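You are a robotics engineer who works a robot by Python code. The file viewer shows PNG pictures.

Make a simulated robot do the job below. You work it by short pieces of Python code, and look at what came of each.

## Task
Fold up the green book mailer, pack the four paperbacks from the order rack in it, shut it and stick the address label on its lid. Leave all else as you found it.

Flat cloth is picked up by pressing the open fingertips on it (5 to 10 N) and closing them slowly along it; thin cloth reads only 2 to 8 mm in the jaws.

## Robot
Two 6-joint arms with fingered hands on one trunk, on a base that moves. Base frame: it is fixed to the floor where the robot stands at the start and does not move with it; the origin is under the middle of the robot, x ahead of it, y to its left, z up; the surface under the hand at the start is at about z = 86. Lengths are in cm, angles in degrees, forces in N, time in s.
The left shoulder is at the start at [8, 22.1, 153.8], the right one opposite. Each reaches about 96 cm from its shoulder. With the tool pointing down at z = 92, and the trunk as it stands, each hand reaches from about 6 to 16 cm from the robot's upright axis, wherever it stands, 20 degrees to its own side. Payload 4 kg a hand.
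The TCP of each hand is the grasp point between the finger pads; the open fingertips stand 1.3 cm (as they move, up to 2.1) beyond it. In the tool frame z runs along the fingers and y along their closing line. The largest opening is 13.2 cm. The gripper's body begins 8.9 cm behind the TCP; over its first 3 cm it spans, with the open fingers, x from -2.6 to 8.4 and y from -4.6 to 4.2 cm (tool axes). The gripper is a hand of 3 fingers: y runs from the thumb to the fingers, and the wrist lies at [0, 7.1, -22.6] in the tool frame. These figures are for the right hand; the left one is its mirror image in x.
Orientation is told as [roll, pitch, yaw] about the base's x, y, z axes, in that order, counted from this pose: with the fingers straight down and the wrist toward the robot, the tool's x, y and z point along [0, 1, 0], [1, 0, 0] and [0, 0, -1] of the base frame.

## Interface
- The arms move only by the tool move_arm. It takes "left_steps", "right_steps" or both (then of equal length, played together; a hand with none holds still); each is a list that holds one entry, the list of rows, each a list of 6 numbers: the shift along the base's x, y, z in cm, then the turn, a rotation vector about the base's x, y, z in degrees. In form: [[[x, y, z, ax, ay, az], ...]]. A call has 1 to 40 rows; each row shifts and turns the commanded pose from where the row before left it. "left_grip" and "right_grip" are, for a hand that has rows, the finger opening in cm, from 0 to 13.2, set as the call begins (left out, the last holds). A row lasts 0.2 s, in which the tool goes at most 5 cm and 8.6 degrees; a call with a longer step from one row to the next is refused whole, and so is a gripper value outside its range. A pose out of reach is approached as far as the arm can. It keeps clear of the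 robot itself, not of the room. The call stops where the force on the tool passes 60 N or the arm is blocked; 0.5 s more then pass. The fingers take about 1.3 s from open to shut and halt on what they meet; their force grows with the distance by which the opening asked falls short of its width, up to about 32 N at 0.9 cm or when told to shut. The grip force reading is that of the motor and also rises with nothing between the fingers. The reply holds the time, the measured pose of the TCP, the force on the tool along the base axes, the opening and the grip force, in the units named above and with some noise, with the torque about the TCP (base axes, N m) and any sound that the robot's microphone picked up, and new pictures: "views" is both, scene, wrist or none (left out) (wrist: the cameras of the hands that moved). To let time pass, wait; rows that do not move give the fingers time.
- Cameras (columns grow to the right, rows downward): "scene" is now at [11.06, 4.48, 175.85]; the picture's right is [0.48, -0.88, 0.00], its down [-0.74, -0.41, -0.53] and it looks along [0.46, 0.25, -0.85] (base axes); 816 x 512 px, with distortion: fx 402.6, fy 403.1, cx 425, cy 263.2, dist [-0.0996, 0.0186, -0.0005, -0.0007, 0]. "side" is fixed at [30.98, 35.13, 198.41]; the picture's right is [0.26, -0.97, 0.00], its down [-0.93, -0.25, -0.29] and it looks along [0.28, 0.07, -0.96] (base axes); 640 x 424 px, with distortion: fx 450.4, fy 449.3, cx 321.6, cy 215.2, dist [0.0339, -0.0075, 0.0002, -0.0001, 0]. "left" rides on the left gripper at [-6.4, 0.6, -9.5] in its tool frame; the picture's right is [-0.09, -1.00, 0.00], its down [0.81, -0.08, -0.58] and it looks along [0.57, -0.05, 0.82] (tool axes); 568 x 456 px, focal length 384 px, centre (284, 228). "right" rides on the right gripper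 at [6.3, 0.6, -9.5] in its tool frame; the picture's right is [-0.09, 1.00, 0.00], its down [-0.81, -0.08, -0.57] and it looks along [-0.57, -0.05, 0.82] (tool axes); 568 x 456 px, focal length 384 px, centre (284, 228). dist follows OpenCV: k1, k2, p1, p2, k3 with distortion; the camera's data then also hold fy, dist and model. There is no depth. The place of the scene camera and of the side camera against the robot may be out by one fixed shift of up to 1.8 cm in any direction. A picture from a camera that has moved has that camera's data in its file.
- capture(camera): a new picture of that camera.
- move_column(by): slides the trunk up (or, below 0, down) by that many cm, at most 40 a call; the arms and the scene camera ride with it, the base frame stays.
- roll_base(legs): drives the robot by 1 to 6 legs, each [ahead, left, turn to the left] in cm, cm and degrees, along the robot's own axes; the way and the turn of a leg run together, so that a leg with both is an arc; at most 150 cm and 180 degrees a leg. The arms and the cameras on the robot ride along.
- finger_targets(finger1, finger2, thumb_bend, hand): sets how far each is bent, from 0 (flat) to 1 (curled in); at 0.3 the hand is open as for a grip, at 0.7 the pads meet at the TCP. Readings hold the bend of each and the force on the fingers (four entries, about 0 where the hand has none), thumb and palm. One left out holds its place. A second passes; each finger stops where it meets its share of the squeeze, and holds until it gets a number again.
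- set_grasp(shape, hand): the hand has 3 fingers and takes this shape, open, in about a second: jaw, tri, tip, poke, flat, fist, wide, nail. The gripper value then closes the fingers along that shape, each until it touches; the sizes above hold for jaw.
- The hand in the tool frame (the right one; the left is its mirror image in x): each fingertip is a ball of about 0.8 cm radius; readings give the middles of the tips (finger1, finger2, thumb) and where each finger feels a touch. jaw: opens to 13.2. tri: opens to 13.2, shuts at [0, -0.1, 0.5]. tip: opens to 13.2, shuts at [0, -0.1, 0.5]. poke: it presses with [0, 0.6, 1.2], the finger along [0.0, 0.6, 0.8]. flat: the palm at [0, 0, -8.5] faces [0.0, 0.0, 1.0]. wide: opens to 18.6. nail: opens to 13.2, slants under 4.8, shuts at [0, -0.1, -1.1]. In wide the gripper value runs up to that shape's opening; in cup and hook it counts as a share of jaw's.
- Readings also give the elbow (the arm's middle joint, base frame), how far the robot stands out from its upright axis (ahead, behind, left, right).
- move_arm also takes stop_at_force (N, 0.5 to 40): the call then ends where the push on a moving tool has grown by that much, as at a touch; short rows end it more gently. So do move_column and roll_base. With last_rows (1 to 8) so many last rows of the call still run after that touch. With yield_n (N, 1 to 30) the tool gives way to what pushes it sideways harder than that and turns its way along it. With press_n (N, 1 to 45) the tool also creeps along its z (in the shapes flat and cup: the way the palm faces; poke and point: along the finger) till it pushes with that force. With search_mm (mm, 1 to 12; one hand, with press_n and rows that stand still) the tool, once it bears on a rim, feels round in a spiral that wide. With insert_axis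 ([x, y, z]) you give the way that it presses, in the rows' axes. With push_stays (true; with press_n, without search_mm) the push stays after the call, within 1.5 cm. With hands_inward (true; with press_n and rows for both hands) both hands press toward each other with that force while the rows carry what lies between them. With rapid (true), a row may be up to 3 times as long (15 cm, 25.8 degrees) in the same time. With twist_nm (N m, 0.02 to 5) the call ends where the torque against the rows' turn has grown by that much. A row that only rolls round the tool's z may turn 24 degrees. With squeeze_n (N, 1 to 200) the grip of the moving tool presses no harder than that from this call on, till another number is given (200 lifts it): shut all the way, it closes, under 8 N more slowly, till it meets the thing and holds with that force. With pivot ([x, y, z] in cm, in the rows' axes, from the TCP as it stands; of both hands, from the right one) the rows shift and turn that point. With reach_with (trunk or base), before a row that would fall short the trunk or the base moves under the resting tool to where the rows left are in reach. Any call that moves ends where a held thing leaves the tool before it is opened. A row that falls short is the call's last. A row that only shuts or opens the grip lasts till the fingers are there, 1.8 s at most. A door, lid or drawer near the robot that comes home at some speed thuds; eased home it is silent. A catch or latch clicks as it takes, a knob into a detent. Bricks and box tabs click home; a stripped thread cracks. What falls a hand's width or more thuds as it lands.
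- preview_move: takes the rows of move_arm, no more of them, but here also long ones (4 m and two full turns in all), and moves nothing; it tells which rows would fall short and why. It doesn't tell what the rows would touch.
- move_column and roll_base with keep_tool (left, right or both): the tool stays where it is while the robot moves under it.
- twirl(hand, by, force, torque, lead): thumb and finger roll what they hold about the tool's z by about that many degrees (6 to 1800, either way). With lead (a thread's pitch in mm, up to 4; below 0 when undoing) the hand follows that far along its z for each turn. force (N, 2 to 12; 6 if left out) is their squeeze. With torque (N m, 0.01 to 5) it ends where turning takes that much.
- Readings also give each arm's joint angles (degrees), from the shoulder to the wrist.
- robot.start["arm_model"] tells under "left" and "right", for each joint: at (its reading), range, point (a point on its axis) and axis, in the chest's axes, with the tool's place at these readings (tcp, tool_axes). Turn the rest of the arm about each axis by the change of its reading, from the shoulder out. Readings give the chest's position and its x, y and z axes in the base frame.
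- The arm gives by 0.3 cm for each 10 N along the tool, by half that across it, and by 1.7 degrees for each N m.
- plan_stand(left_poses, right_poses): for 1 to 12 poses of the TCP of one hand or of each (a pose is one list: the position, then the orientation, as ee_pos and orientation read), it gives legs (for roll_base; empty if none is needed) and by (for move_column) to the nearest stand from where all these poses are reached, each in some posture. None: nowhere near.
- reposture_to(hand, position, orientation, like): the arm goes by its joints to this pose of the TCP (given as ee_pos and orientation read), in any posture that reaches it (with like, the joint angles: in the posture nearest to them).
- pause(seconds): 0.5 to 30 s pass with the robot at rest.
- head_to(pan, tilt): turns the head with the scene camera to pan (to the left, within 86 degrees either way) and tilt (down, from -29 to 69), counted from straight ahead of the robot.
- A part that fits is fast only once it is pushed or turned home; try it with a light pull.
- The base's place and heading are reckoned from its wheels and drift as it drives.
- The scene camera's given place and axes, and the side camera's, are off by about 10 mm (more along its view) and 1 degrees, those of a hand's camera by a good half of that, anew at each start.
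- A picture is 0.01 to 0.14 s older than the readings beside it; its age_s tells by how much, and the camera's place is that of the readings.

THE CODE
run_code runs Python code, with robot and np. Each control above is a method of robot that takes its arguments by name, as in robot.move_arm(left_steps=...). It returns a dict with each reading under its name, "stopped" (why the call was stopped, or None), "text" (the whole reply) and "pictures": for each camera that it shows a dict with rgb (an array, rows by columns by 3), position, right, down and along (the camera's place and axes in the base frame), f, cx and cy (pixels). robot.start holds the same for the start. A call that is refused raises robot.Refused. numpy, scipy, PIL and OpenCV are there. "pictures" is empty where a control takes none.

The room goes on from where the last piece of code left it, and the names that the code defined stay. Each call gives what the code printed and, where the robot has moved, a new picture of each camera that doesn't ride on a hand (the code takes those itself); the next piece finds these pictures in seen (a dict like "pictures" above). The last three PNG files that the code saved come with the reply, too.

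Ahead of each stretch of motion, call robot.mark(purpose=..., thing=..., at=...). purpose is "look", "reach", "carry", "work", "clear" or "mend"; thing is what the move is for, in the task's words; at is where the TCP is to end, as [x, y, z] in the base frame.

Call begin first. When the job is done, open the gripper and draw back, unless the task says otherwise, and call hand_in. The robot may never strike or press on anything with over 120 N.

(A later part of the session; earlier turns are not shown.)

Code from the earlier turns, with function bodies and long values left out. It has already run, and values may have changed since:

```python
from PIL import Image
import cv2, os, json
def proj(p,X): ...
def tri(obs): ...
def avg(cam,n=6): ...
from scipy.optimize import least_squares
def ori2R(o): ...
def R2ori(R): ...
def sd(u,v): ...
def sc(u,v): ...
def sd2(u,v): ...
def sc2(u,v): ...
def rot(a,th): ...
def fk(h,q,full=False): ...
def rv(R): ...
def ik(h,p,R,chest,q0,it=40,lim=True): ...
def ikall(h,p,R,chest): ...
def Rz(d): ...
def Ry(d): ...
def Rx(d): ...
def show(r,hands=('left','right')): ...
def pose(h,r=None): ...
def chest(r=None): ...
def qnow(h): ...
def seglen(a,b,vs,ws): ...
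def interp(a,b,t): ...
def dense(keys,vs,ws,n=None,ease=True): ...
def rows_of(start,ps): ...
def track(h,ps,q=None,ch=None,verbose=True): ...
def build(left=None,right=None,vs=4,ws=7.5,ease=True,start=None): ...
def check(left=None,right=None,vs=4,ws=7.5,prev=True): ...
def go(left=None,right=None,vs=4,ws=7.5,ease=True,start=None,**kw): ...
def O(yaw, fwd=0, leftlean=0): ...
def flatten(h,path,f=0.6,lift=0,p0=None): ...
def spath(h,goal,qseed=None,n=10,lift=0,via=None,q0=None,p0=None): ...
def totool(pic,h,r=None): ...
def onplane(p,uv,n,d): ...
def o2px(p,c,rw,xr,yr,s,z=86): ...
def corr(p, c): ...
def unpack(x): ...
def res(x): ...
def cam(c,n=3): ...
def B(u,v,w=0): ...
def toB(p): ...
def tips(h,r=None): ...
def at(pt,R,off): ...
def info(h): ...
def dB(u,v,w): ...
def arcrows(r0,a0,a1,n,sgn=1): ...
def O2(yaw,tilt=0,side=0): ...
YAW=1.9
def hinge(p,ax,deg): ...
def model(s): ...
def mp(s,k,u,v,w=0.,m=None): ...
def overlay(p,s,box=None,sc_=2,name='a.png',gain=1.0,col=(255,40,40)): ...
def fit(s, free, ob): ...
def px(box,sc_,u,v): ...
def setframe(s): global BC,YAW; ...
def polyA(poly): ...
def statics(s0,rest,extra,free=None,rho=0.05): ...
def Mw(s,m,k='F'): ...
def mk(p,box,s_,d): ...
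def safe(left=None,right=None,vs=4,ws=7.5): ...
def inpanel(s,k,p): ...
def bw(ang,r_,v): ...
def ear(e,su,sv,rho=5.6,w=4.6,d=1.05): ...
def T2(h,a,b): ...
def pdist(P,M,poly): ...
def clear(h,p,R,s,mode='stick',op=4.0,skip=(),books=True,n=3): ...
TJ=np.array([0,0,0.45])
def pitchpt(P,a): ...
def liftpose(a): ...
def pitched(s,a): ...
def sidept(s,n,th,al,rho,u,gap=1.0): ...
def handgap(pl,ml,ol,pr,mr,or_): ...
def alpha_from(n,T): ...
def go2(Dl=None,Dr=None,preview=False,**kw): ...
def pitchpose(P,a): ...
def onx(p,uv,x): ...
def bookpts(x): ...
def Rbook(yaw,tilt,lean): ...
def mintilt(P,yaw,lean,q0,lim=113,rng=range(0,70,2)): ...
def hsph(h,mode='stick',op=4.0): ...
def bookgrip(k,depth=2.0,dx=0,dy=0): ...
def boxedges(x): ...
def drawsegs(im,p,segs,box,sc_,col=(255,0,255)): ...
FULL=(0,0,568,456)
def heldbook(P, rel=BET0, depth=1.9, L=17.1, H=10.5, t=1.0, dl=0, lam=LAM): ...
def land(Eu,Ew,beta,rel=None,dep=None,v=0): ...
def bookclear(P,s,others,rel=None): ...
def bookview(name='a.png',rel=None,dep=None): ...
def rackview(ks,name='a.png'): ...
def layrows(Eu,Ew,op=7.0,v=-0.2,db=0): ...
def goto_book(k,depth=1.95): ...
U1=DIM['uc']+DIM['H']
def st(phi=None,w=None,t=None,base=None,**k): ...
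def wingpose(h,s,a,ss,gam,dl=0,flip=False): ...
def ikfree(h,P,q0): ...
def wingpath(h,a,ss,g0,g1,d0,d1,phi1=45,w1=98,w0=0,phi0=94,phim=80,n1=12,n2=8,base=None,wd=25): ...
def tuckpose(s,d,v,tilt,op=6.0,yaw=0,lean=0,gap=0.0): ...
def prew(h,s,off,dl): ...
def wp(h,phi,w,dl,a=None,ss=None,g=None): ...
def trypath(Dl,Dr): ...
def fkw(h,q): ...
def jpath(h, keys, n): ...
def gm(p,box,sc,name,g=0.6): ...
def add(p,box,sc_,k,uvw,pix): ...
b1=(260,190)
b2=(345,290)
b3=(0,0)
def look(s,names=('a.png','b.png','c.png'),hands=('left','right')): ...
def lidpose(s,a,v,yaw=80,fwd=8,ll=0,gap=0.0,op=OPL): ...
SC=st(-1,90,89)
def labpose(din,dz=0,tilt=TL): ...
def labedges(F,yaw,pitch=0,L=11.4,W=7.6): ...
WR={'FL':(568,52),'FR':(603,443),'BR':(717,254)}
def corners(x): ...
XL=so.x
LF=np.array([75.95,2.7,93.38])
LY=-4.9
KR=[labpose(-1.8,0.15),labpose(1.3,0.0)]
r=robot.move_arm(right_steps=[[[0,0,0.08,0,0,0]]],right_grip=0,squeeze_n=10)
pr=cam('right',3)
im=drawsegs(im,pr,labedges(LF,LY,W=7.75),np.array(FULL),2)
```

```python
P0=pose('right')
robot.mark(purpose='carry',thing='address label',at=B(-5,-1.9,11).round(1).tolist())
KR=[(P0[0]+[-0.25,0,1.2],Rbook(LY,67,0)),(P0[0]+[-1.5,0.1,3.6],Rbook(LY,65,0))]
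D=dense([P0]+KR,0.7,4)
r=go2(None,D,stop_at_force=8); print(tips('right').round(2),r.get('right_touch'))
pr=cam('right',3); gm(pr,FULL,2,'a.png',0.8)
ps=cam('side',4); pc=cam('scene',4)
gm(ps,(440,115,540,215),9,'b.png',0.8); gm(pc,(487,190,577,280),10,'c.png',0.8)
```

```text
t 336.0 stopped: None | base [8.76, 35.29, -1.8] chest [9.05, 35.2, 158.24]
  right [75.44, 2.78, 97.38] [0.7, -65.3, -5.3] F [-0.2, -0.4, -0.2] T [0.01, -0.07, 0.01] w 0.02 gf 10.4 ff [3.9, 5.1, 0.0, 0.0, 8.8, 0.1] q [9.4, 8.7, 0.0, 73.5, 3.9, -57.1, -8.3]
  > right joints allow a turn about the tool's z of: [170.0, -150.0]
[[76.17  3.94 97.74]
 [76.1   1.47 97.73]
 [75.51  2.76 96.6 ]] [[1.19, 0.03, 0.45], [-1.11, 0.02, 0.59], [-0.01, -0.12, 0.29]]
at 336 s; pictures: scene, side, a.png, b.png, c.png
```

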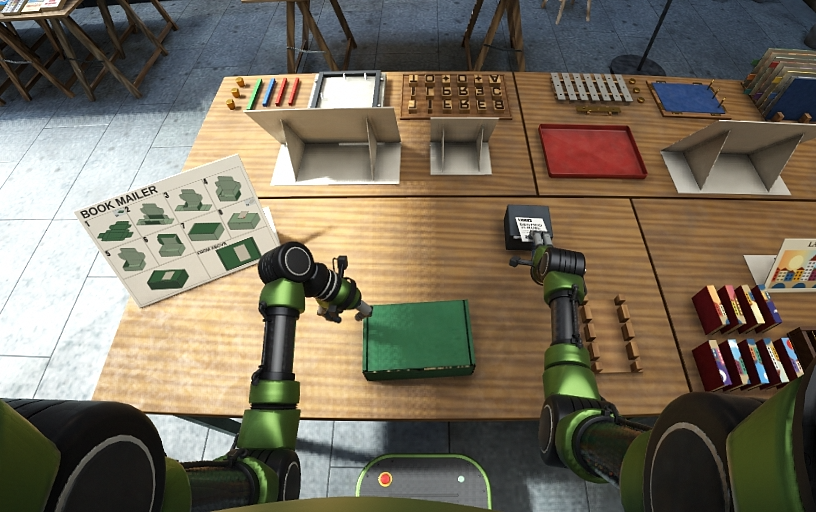

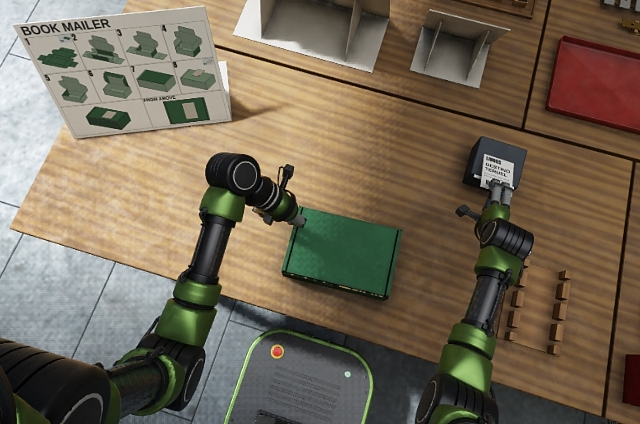

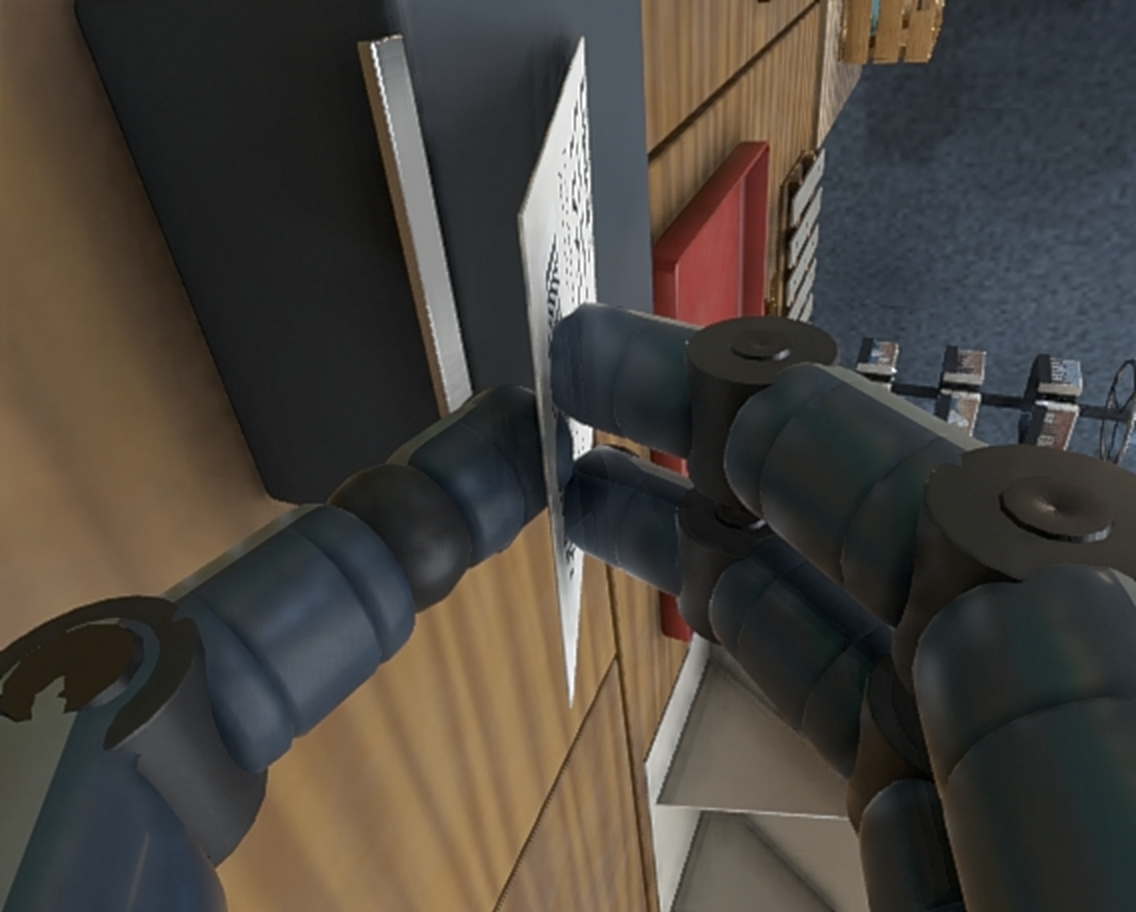

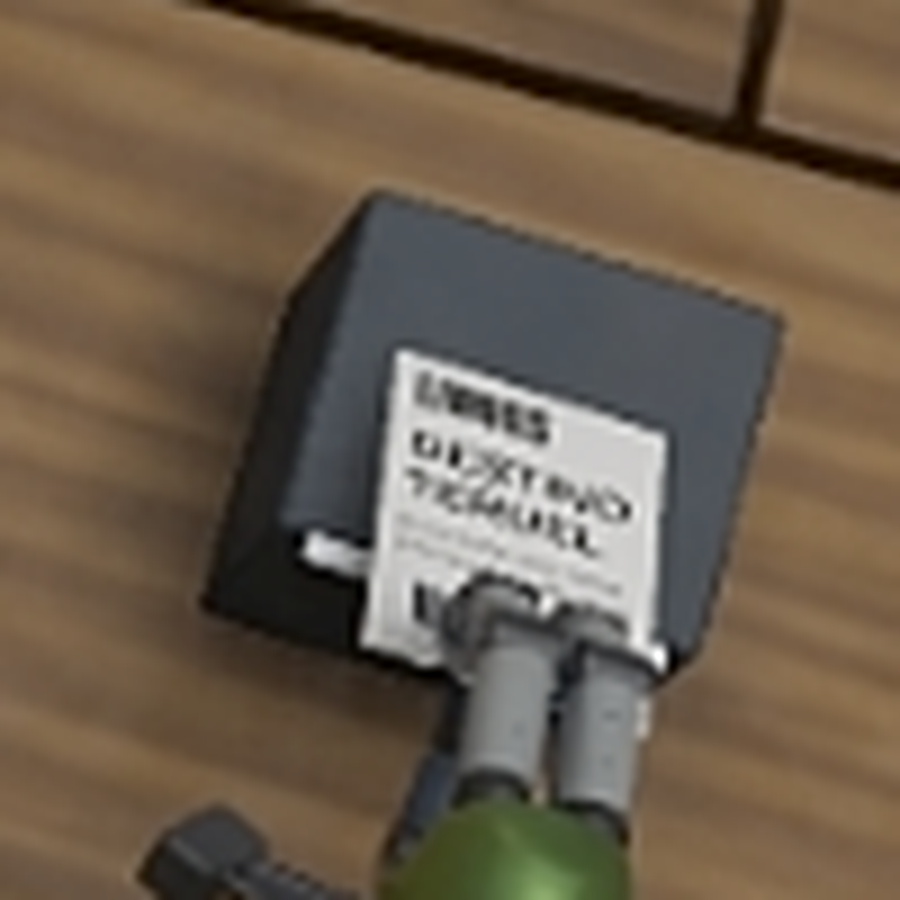

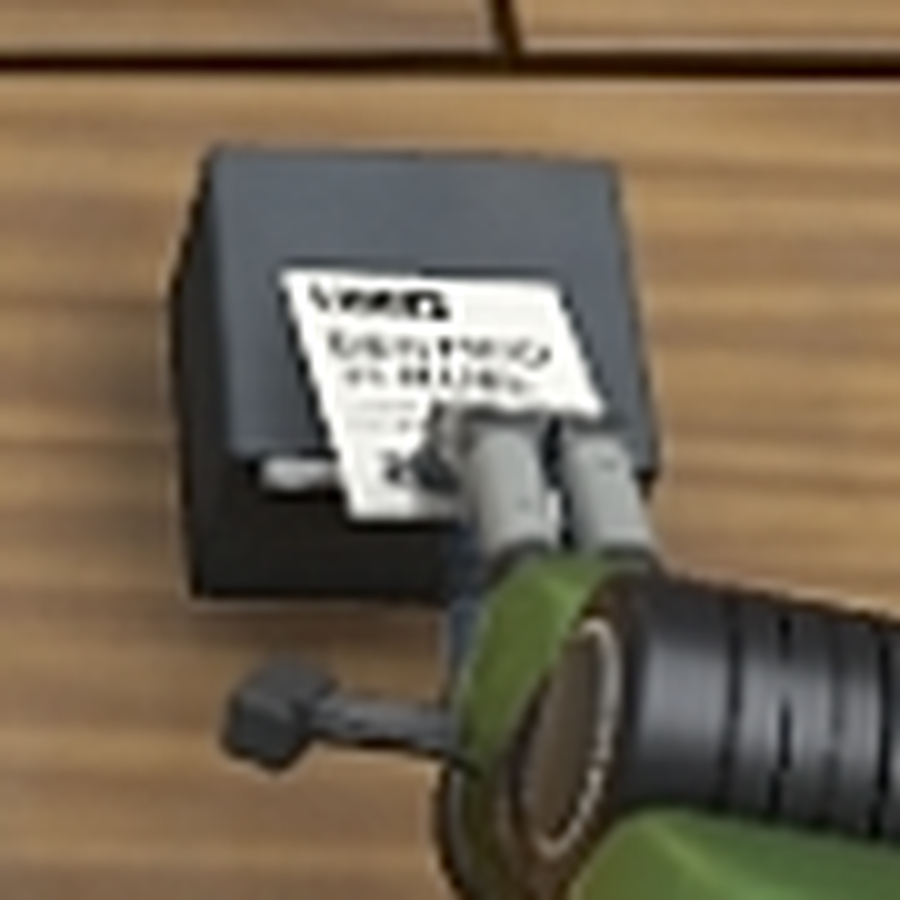

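```python
P0=pose('right'); PLh=pose('left')
VLAB=-1.9; UF=5.85
def labhold(inc,dl,h=0.0,uf=UF,v=VLAB,Lp=10.1,yaw=0):
    wl=toB(mp(SC,'lid',U1+(8.15-uf),0,-0.3))[2]
    c=np.array([uf-Lp*np.cos(np.radians(inc)),v,wl+h+Lp*np.sin(np.radians(inc))])
    return at(B(*c),Rbook(YAW+yaw,90-inc-dl,0),TJ)
PH=labhold(21,2,1.5)
KR=[(P0[0]+[-1.5,1.0,2.6],Rbook(LY,69,0)),(np.array([66,10,101.3]),Rbook(-3,70,0)),(np.array([53,24,101.3]),Rbook(0,68,0)),(PH[0]+[0.3,-1.5,0.9],PH[1]),PH]
D=dense([P0]+KR,3.3,6)
print([(clear('right',*P,SC,'jaw',0,books=False,n=1)[0],handgap(PLh,'jaw',2.8,P,'jaw',0)[0]) for P in D[-8:]])
print(clear('right',*labhold(21,2,0),SC,'jaw',0,books=False,n=3))
go2(None,D,preview=True)
robot.mark(purpose='carry',thing='address label',at=labhold(21,2,0)[0].round(1).tolist())
r=go2(None,D); print(tips('right').round(2),r.get('right_touch'))
pr=cam('right',4); gm(pr,FULL,2,'a.png',0.8)
ps=cam('side',6); pc=cam('scene',6)
gm(ps,(260,190,420,320),7,'b.png',0.8); gm(pc,(345,290,490,400),8,'c.png',0.8)
```

```text
[(('oR:thumb', 6.0), 18.5), (('bR:thumb', 4.4), 16.7), (('bR:thumb', 3.4), 15.3), (('bR:thumb', 3.4), 14.3), (('lid:thumb', 3.5), 13.6), (('F:thumb', 3.2), 13.2), (('F:thumb', 3.1), 11.7), (('F:thumb', 2.2), 10.7)]
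[('F:thumb', 0.8), ('lid:thumb', 0.9), ('tuck:thumb', 1.0)]
right n 14 maxerr 0.00 bad [] min [-55. -24.  77. -23. -69.  -7.] max [  9.   7. 110.   3. -57.  57.] end [-55. -21. 106. -23. -69.  57.] step 8.0
t 339.4 stopped: None | base [8.76, 35.29, -1.8] chest [8.93, 35.38, 158.2]
  right [48.1, 32.16, 99.84] [-0.1, -67.1, 1.0] F [0.1, 0.1, -0.6] T [-0.01, -0.03, -0.02] w 0.02 gf 10.0 ff [3.5, 4.9, 0.0, 0.0, 8.4, 0.0] q [-55.7, -21.3, 0.0, 106.5, -22.8, -69.4, 57.6]
  > right joints allow a turn about the tool's z of: [80.0, -260.0]
[[ 48.72  33.44 100.24]
 [ 48.72  31.02 100.11]
 [ 48.19  32.14  99.06]] [[1.09, 0.09, 0.37], [-1.06, -0.07, 0.4], [-0.11, -0.08, 0.43]]
at 339 s; pictures: scene, side, a.png, b.png, c.png
```

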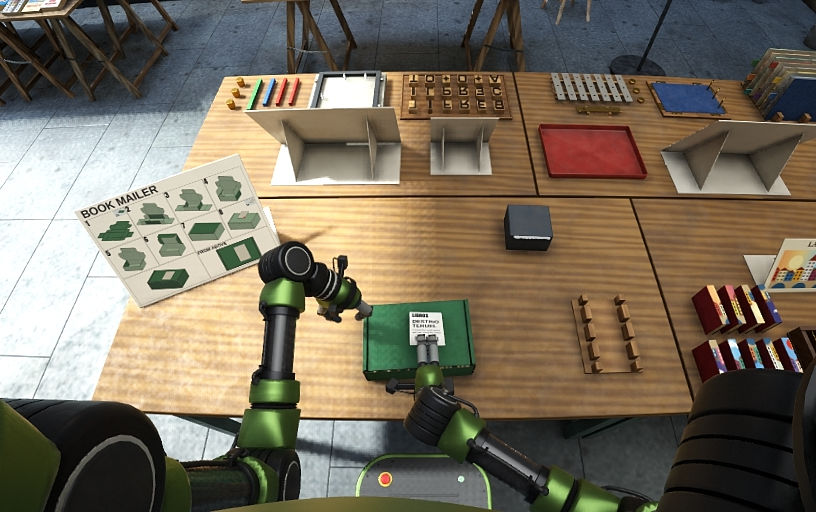

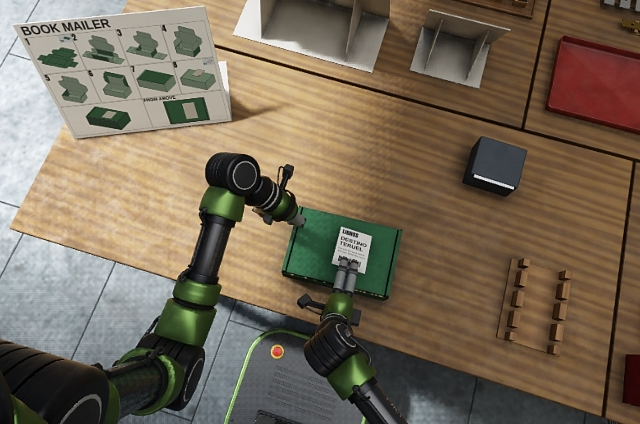

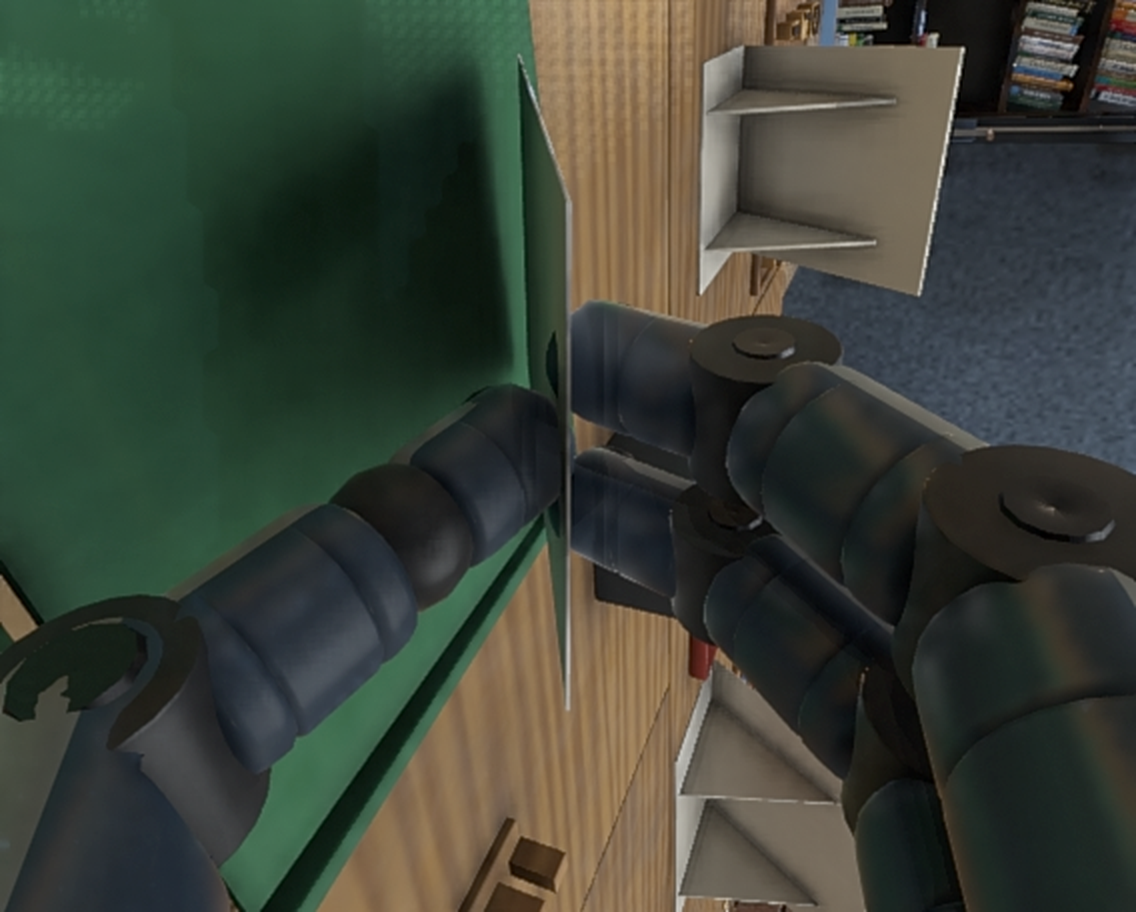

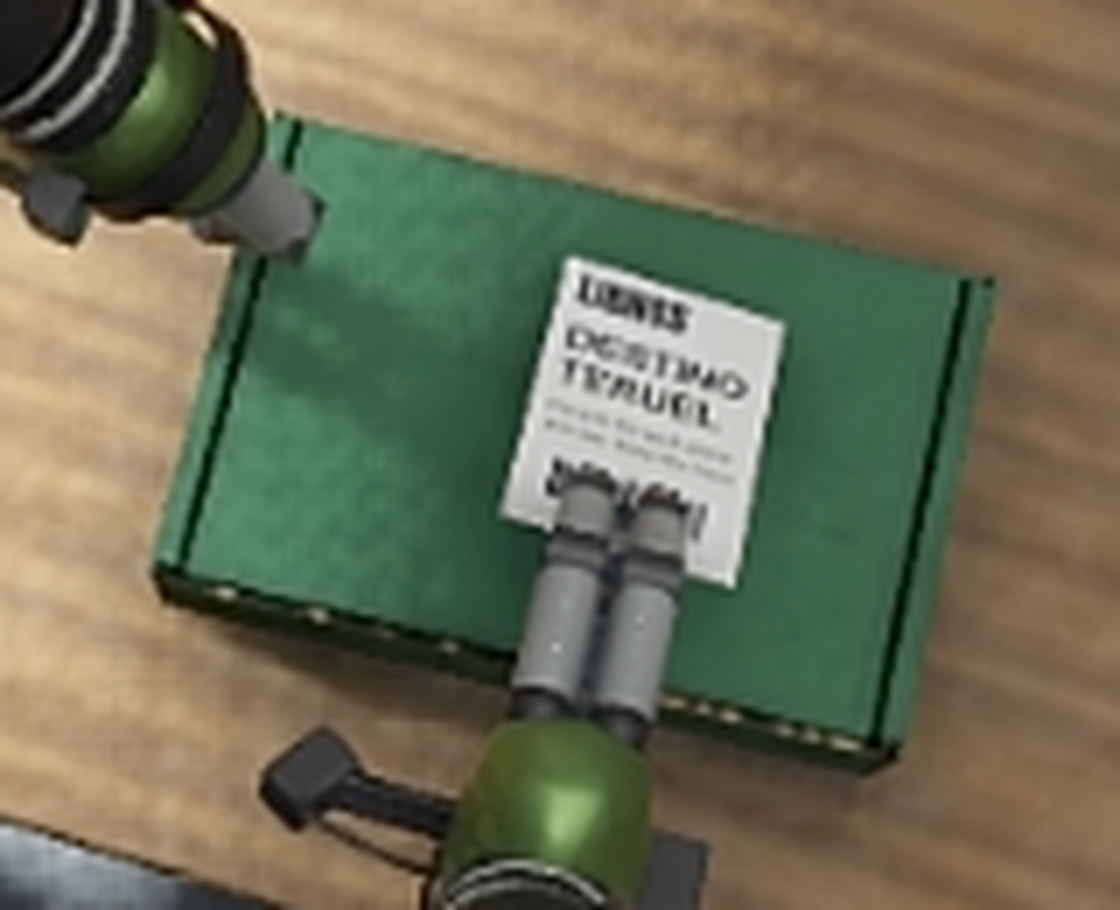

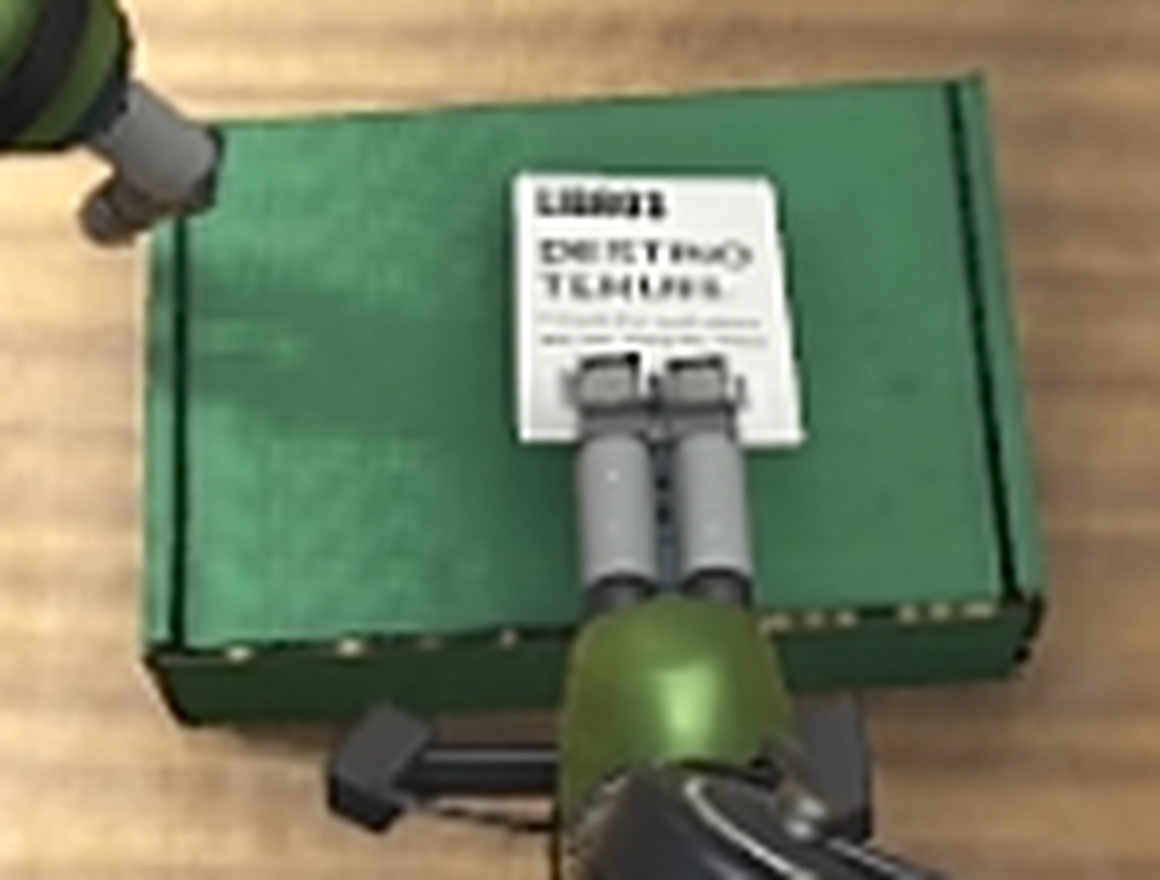

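```python
def labC(x,L=11.45,W=7.7):
    R=Rz(x[3])@Ry(x[4])@Rx(x[5])
    return dict(zip(('FL','FR','BR','BL'),np.array([[0,W/2,0],[0,-W/2,0],[L,-W/2,0],[L,W/2,0]])@R.T+x[:3]))
def labfit(obs,x0,size=False):
    def f(x):
        C=labC(x,*x[6:8]) if size else labC(x)
        return np.concatenate([(proj(p,C[k])[0]-px(bx,sc_,*q))*wt for p,bx,sc_,wt,d in obs for k,q in d.items()])
    so=least_squares(f,list(x0)+([11.45,7.7] if size else [])); print(so.x.round(2),np.abs(so.fun).round(1))
    C=labC(so.x,*so.x[6:8]) if size else labC(so.x)
    print({k:toB(v).round(2).tolist() for k,v in C.items()}); return so.x
obs=[(pr,b3,2,0.4,{'FL':(569,202),'FR':(568,710),'BL':(519,55)}),(ps,b1,7,1,{'BL':(567,254),'BR':(786,323),'FL':(499,514),'FR':(735,589)}),(pc,b2,8,1,{'BL':(515,173),'BR':(771,180),'FL':(519,441),'FR':(806,441)})]
XL=labfit(obs,[47.2,32.2,100.1,1,25,0]); _=labfit(obs,XL,True)
print('lid top w',[toB(mp(SC,'lid',U1+a,0,-0.3)).round(2) for a in (0,2.3,13.7,15.9)], 'box yaw',YAW)
gm(ps,(155,88,220,133),16,'a.png',0.9); gm(pc,(208,230,270,278),16,'b.png',1.0)
```

```text
[ 47.09  32.14 100.52   0.02  27.87   4.7 ] [0.1 0.5 0.3 1.  0.6 0.2 0.1 0.4 0.3 0.4 0.4 0.1 0.5 0.  0.1 0.5 0.3 0.4 0.2 0.2 0.3 0.5]
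{'FL': [-4.78, 2.0, 14.5], 'FR': [-5.23, -5.67, 13.94], 'BR': [4.89, -5.87, 8.59], 'BL': [5.34, 1.8, 9.15]}
[ 47.09  32.11 100.51   0.08  28.19   4.87  11.68   7.79] [0.  0.3 0.2 0.4 0.  0.2 0.  0.2 0.1 0.  0.4 0.  0.1 0.1 0.  0.1 0.6 0.1 0.3 0.2 0.1 0.6]
{'FL': [-4.78, 2.01, 14.5], 'FR': [-5.23, -5.75, 13.92], 'BR': [5.06, -5.95, 8.4], 'BL': [5.51, 1.81, 8.99]}
lid top w [array([8.22, 0.  , 8.15]), array([5.92, 0.  , 8.11]), array([-5.48,  0.  ,  7.91]), array([-7.68,  0.  ,  7.87])] box yaw 1.15
at 339 s; pictures: a.png, b.png
```

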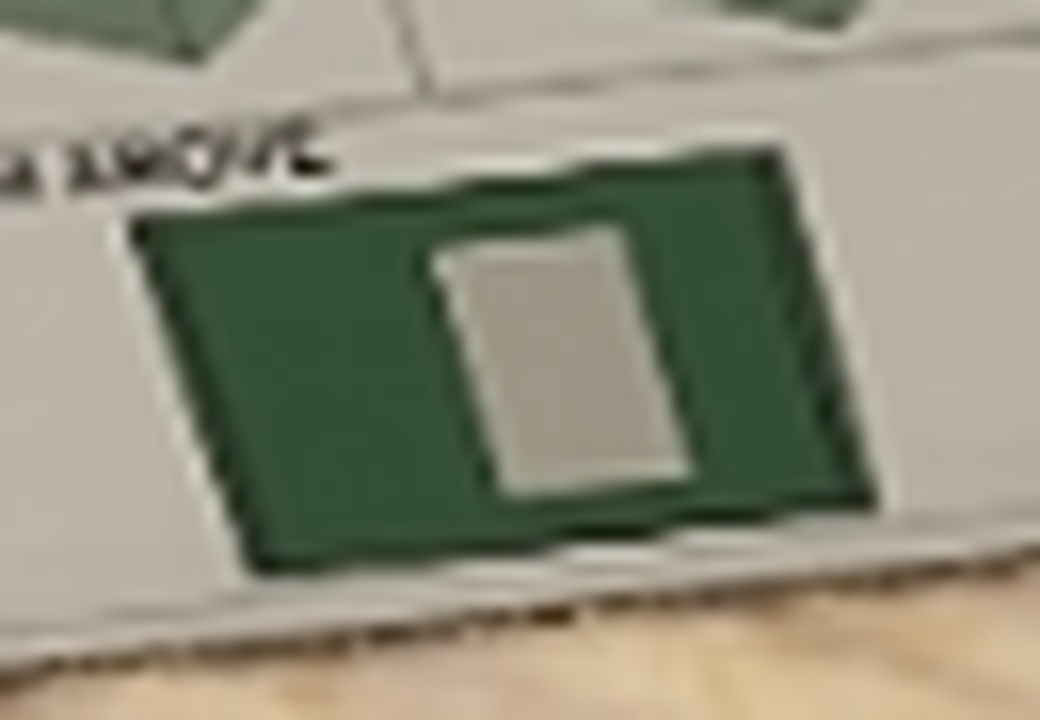

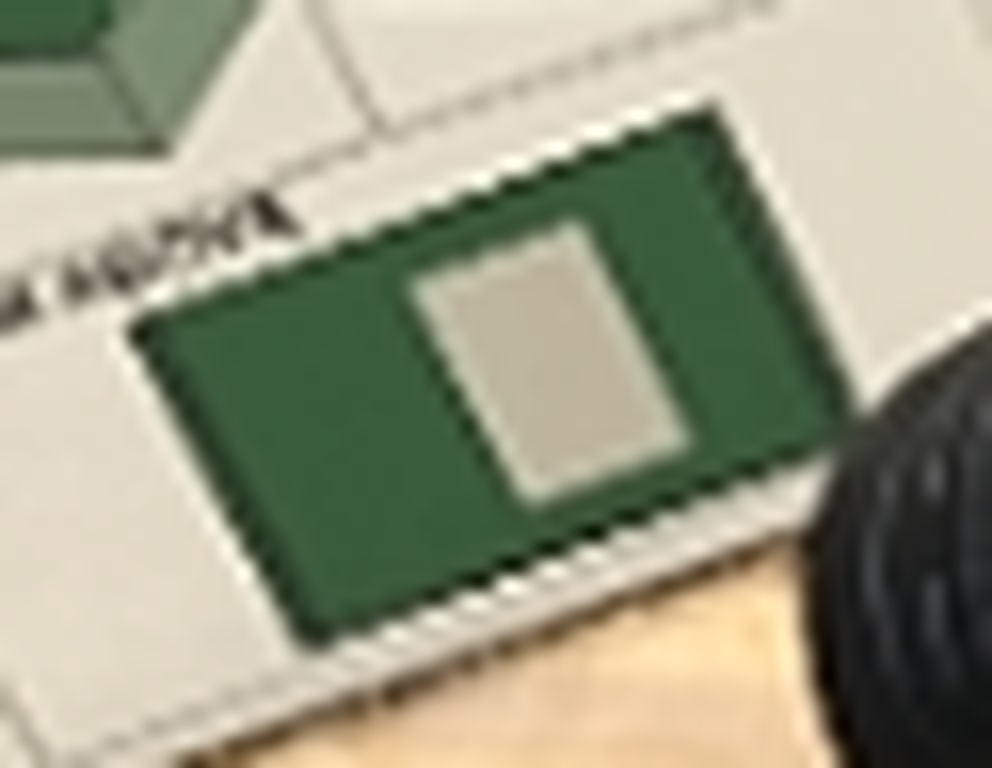

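```python
Hm=cv2.getPerspectiveTransform(np.float32([[122,218],[782,146],[880,508],[252,580]]),np.float32([[8.3,12.7],[8.3,-12.7],[-8.3,-12.7],[-8.3,12.7]]))
cc=cv2.perspectiveTransform(np.float32([[[430,248],[621,224],[694,476],[505,501]]]),Hm)[0]; print(cc.round(2),cc.mean(0).round(2))
Hm=cv2.getPerspectiveTransform(np.float32([[122,325],[715,98],[876,437],[308,655]]),np.float32([[8.3,12.7],[8.3,-12.7],[-8.3,-12.7],[-8.3,12.7]]))
cc2=cv2.perspectiveTransform(np.float32([[[406,282],[580,217],[693,443],[528,510]]]),Hm)[0]; print(cc2.round(2),cc2.mean(0).round(2))
VLAB=float((cc.mean(0)[1]+cc2.mean(0)[1])/2); UC=float((cc.mean(0)[0]+cc2.mean(0)[0])/2); UF=UC+5.78; print(VLAB,UC,UF)
P0=pose('right'); C=labC(XL); Efar=(C['BL']+C['BR'])/2; pin=P0[0]+P0[1]@TJ
print('pinch->far',(toB(Efar)-toB(pin)).round(2),np.linalg.norm(Efar-pin).round(2))
Lp=float(np.linalg.norm(Efar-pin)); dv=float(toB(Efar)[1]-toB(pin)[1])
def labhold(inc,pit,h=0.0,roll=-3.5,yaw=1.0):
    wl=toB(mp(SC,'lid',U1+(8.22-UF),0,-0.3))[2]+0.05
    c=np.array([UF-Lp*np.cos(np.radians(inc)),VLAB,wl+h+Lp*np.sin(np.radians(inc))])
    return at(B(*c),Rbook(YAW+yaw,90-pit,0)@Rz(roll),TJ)
KR=[labhold(27.6,23,0.25),labhold(27.6,23,0),labhold(24,24),labhold(20.5,24.5)]
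for P in KR: print(toB(P[0]).round(2),clear('right',*P,SC,'jaw',0,books=False,n=2),'x-axis z %.3f'%P[1][2,0])
print('now',toB(P0[0]).round(2),'x-axis z %.3f'%P0[1][2,0])
```

```text
[[ 5.59  1.67]
 [ 5.72 -5.79]
 [-5.84 -5.74]
 [-6.    1.9 ]] [-0.13 -1.99]
[[ 5.67  1.77]
 [ 5.61 -5.7 ]
 [-5.54 -5.71]
 [-5.7   1.69]] [ 0.01 -1.99]
-1.9903687238693237 -0.059860289096832275 5.720139710903168
pinch->far [ 8.7 -0.2 -4.5] 9.79
[-3.37 -2.   13.12] [('F:thumb', 1.9), ('lid:thumb', 2.1)] x-axis z -0.056
[-3.37 -2.   12.87] [('F:thumb', 1.7), ('lid:thumb', 1.8)] x-axis z -0.056
[-3.64 -2.   12.32] [('F:thumb', 1.2), ('lid:thumb', 1.3)] x-axis z -0.056
[-3.86 -2.   11.77] [('F:thumb', 0.7), ('lid:thumb', 0.8)] x-axis z -0.056
now [-4.   -1.84 13.54] x-axis z -0.001
at 339 s; pictures: none, as the robot has not moved
```

```python
P1=pose('left')
RP=O(76,0,0)
PP=(B(5.05,VLAB-0.1,10.9),RP)
DL=dense([P1,(B(5.0,5.0,13.6),RP),(PP[0]+[0,0.6,0.9],RP),PP],3.0,6)
DR=dense([P0]+KR,0.5,2.0,n=len(DL))
print(len(DL),[handgap(a,'jaw',2.8,b,'jaw',0) for a,b in zip(DL,DR)][-3:],[clear('left',*a,SC,'jaw',2.8,books=False,n=1)[0] for a in DL])
go2(DL,DR,preview=True)
robot.mark(purpose='carry',thing='address label',at=DR[-1][0].round(1).tolist())
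r=go2(DL,DR); info('left'); info('right')
pl=cam('left',3); pr=cam('right',3)
def g8(p,g=0.8): return (255*(np.clip(p['rgb'],0,255)/255.)**g).astype(np.uint8)
TGT=[(B(a,b,8.1),B(c,d,8.1)) for (a,b),(c,d) in zip([(UF,VLAB+3.85),(UF,VLAB-3.85),(UF-11.5,VLAB-3.85),(UF-11.5,VLAB+3.85)],[(UF,VLAB-3.85),(UF-11.5,VLAB-3.85),(UF-11.5,VLAB+3.85),(UF,VLAB+3.85)])]
def lablook():
    ims=[]
    for h in ('left','right'):
        p=cam(h,3); ims.append(drawsegs(overlay(p,None,FULL,1.4,None,1.2),p,TGT,np.array(FULL),1.4))
    Image.fromarray(np.hstack(ims)).save('a.png')
    for c,bx,sc_,nm in (('side',(260,190,420,320),6,'b.png'),('scene',(345,280,490,400),7,'c.png')):
        p=cam(c,4); Image.fromarray(drawsegs(overlay(p,None,bx,sc_,None,1.1),p,TGT,np.array(bx),sc_)).save(nm)
lablook()
```

```text
8 [(5.2, 'thumb', 'fing'), (5.5, 'thumb', 'fing'), (5.8, 'thumb', 'fing')] [('bL:thumb', 5.3), ('bL:fing', 5.1), ('bL:fing', 4.6), ('lid:fing', 4.4), ('lid:fing', 3.8), ('lid:fing', 3.1), ('lid:fing', 2.4), ('lid:fing', 1.5)]
left n 8 maxerr 0.00 bad [] min [ -21.   -1.   82.   39. -100.   90.] max [ -1.  11. 102.  40. -85. 100.] end [-21.  11.  82.  39. -85. 100.] step 4.0
right n 8 maxerr 0.00 bad [] min [-55. -21. 103. -23. -70.  53.] max [-54. -20. 106. -22. -69.  56.] end [-54. -20. 103. -22. -69.  53.] step 2.0
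t 341.6 stopped: None | base [8.76, 35.29, -1.8] chest [8.96, 35.31, 158.13]
  left [57.38, 32.04, 97.38] [0.0, -0.1, 77.1] F [-0.5, 0.4, 0.1] T [-0.04, 0.02, 0.01] w 2.65 gf 0.0 ff [0.0, 0.0, 0.0, 0.0, 0.0, 0.0] q [-21.5, 10.6, 0.0, 82.3, 39.2, -85.2, 100.1]
  right [48.34, 31.79, 98.01] [-7.4, -65.0, 10.6] F [-0.6, -0.9, 0.5] T [0.03, -0.05, 0.02] w 0.02 gf 9.7 ff [3.9, 5.0, 0.1, 0.0, 8.7, 0.0] q [-53.9, -20.6, 0.0, 103.8, -22.1, -69.2, 52.6]
  > left joints allow a turn about the tool's z of: [50.0, -60.0]
  > right joints allow a turn about the tool's z of: [80.0, -250.0]
  tips(B) [[6.98, -0.33, 10.46], [4.67, 0.32, 10.63], [4.71, -4.33, 10.7]] touch None
  tips(B) [[-3.18, -0.9, 12.02], [-3.1, -3.32, 12.02], [-3.66, -2.23, 10.88]] touch [[1.16, 0.05, 0.44], [-0.98, -0.08, 0.51], [0.02, -0.1, 0.32]]
at 342 s; pictures: scene, side, a.png, b.png, c.png
```

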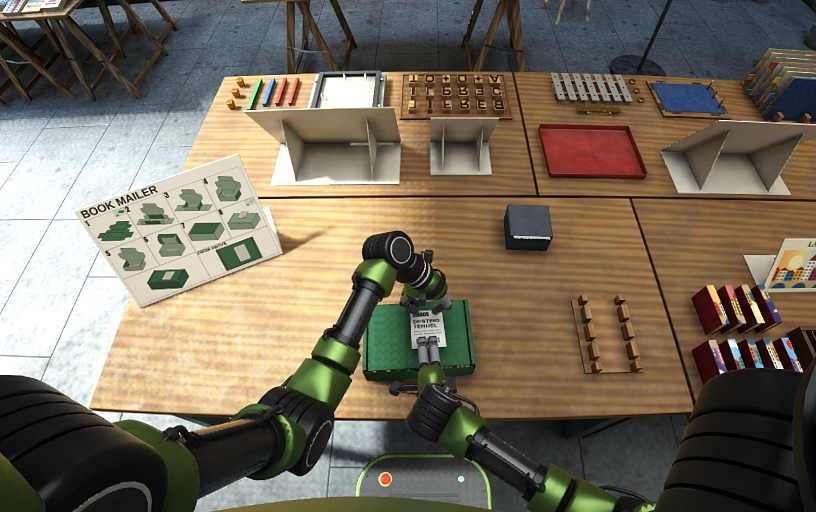

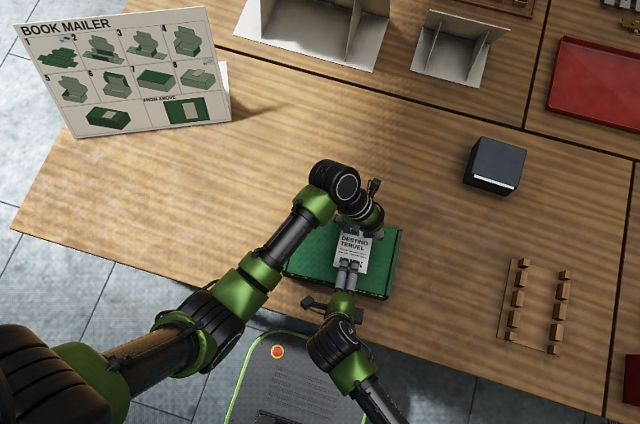

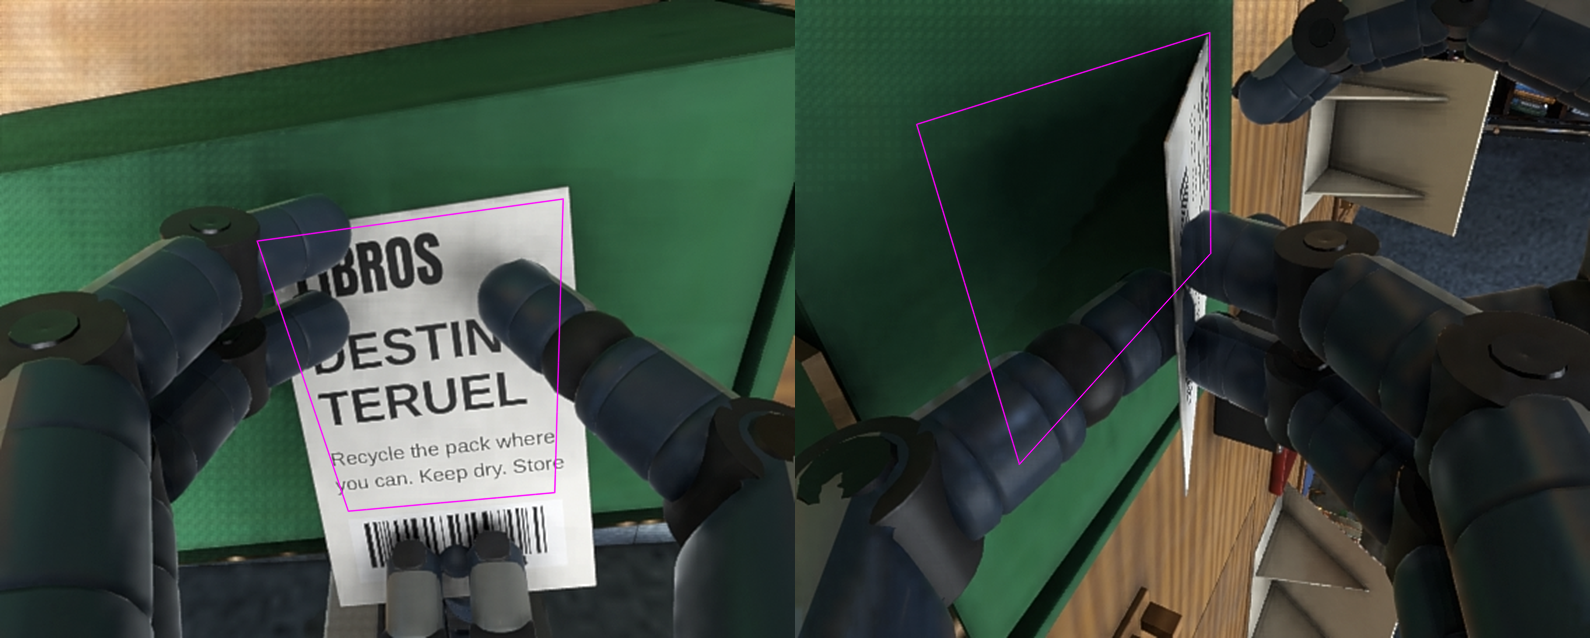

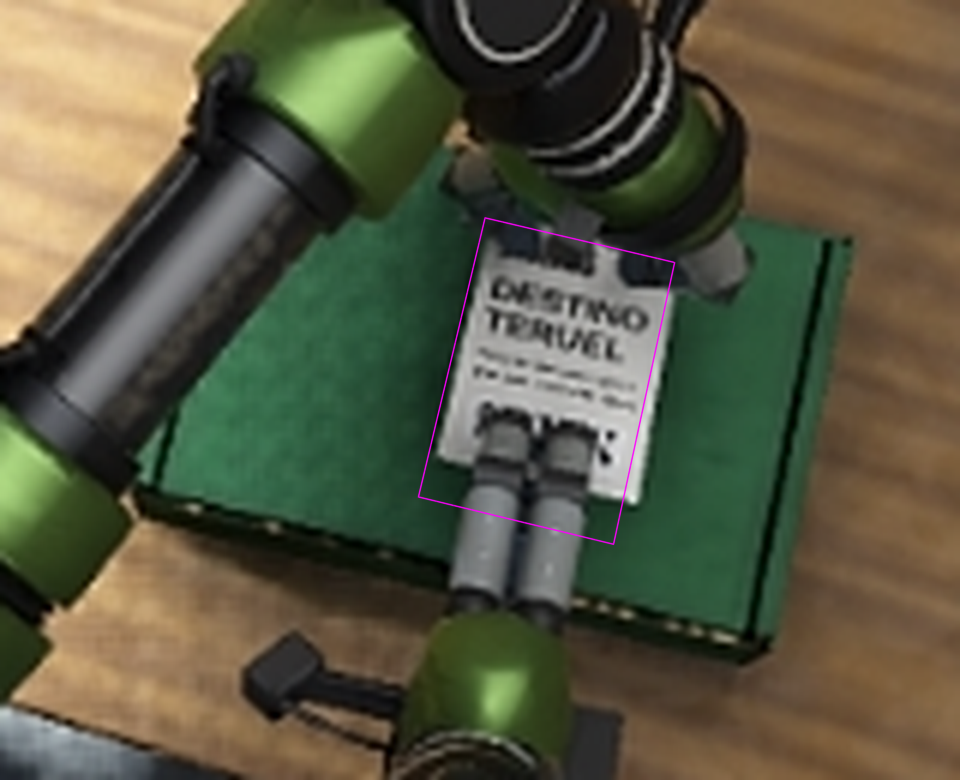

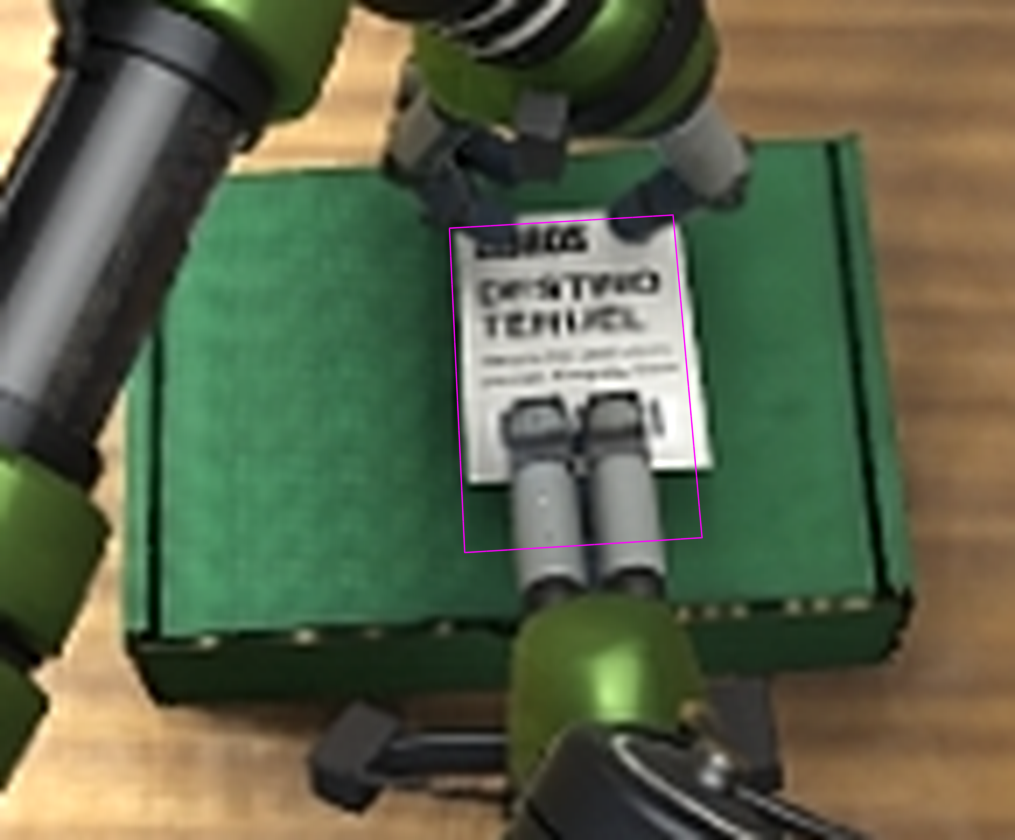

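```python
robot.mark(purpose='work',thing='address label',at=B(5.05,VLAB-0.1,9.9).round(1).tolist())
r=robot.move_arm(left_steps=[[[0,0,-0.45,0,0,0],[0,0,-0.3,0,0,0],[0]*6]],press_n=3.5,insert_axis=[0,0,-1],push_stays=True); show(r); info('left'); info('right')
lablook()
```

```text
t 342.8 stopped: None | base [8.76, 35.29, -1.8] chest [8.86, 35.28, 158.23]
  left [57.32, 32.04, 96.49] [-0.2, 0.2, 77.0] F [0.7, 0.6, 6.8] T [-0.01, 0.07, -0.01] w 2.85 gf 0.2 ff [0.0, 3.0, 0.0, 0.0, 3.0, 0.0] q [-21.4, 10.8, 0.0, 80.5, 39.6, -83.9, 98.9]
  right [48.32, 31.79, 97.98] [-7.4, -65.0, 10.5] F [0.3, 0.1, -0.1] T [0.0, -0.03, 0.01] w 0.02 gf 10.1 ff [3.8, 4.6, 0.0, 0.1, 9.2, 0.0] q [-53.9, -20.6, 0.0, 103.7, -22.1, -69.2, 52.6]
  > left joints allow a turn about the tool's z of: [60.0, -60.0]
  tips(B) [[6.92, -0.34, 9.57], [4.59, 0.14, 9.68], [4.62, -4.31, 9.8]] touch [None, [1.57, 2.03, 1.47], [0.43, -2.37, 1.34]]
  tips(B) [[-3.13, -0.95, 12.0], [-3.12, -3.32, 11.99], [-3.68, -2.22, 10.85]] touch [[1.21, -0.04, 0.5], [-1.07, -0.07, 0.56], [-0.05, -0.12, 0.32]]
at 343 s; pictures: scene, side, a.png, b.png, c.png
```

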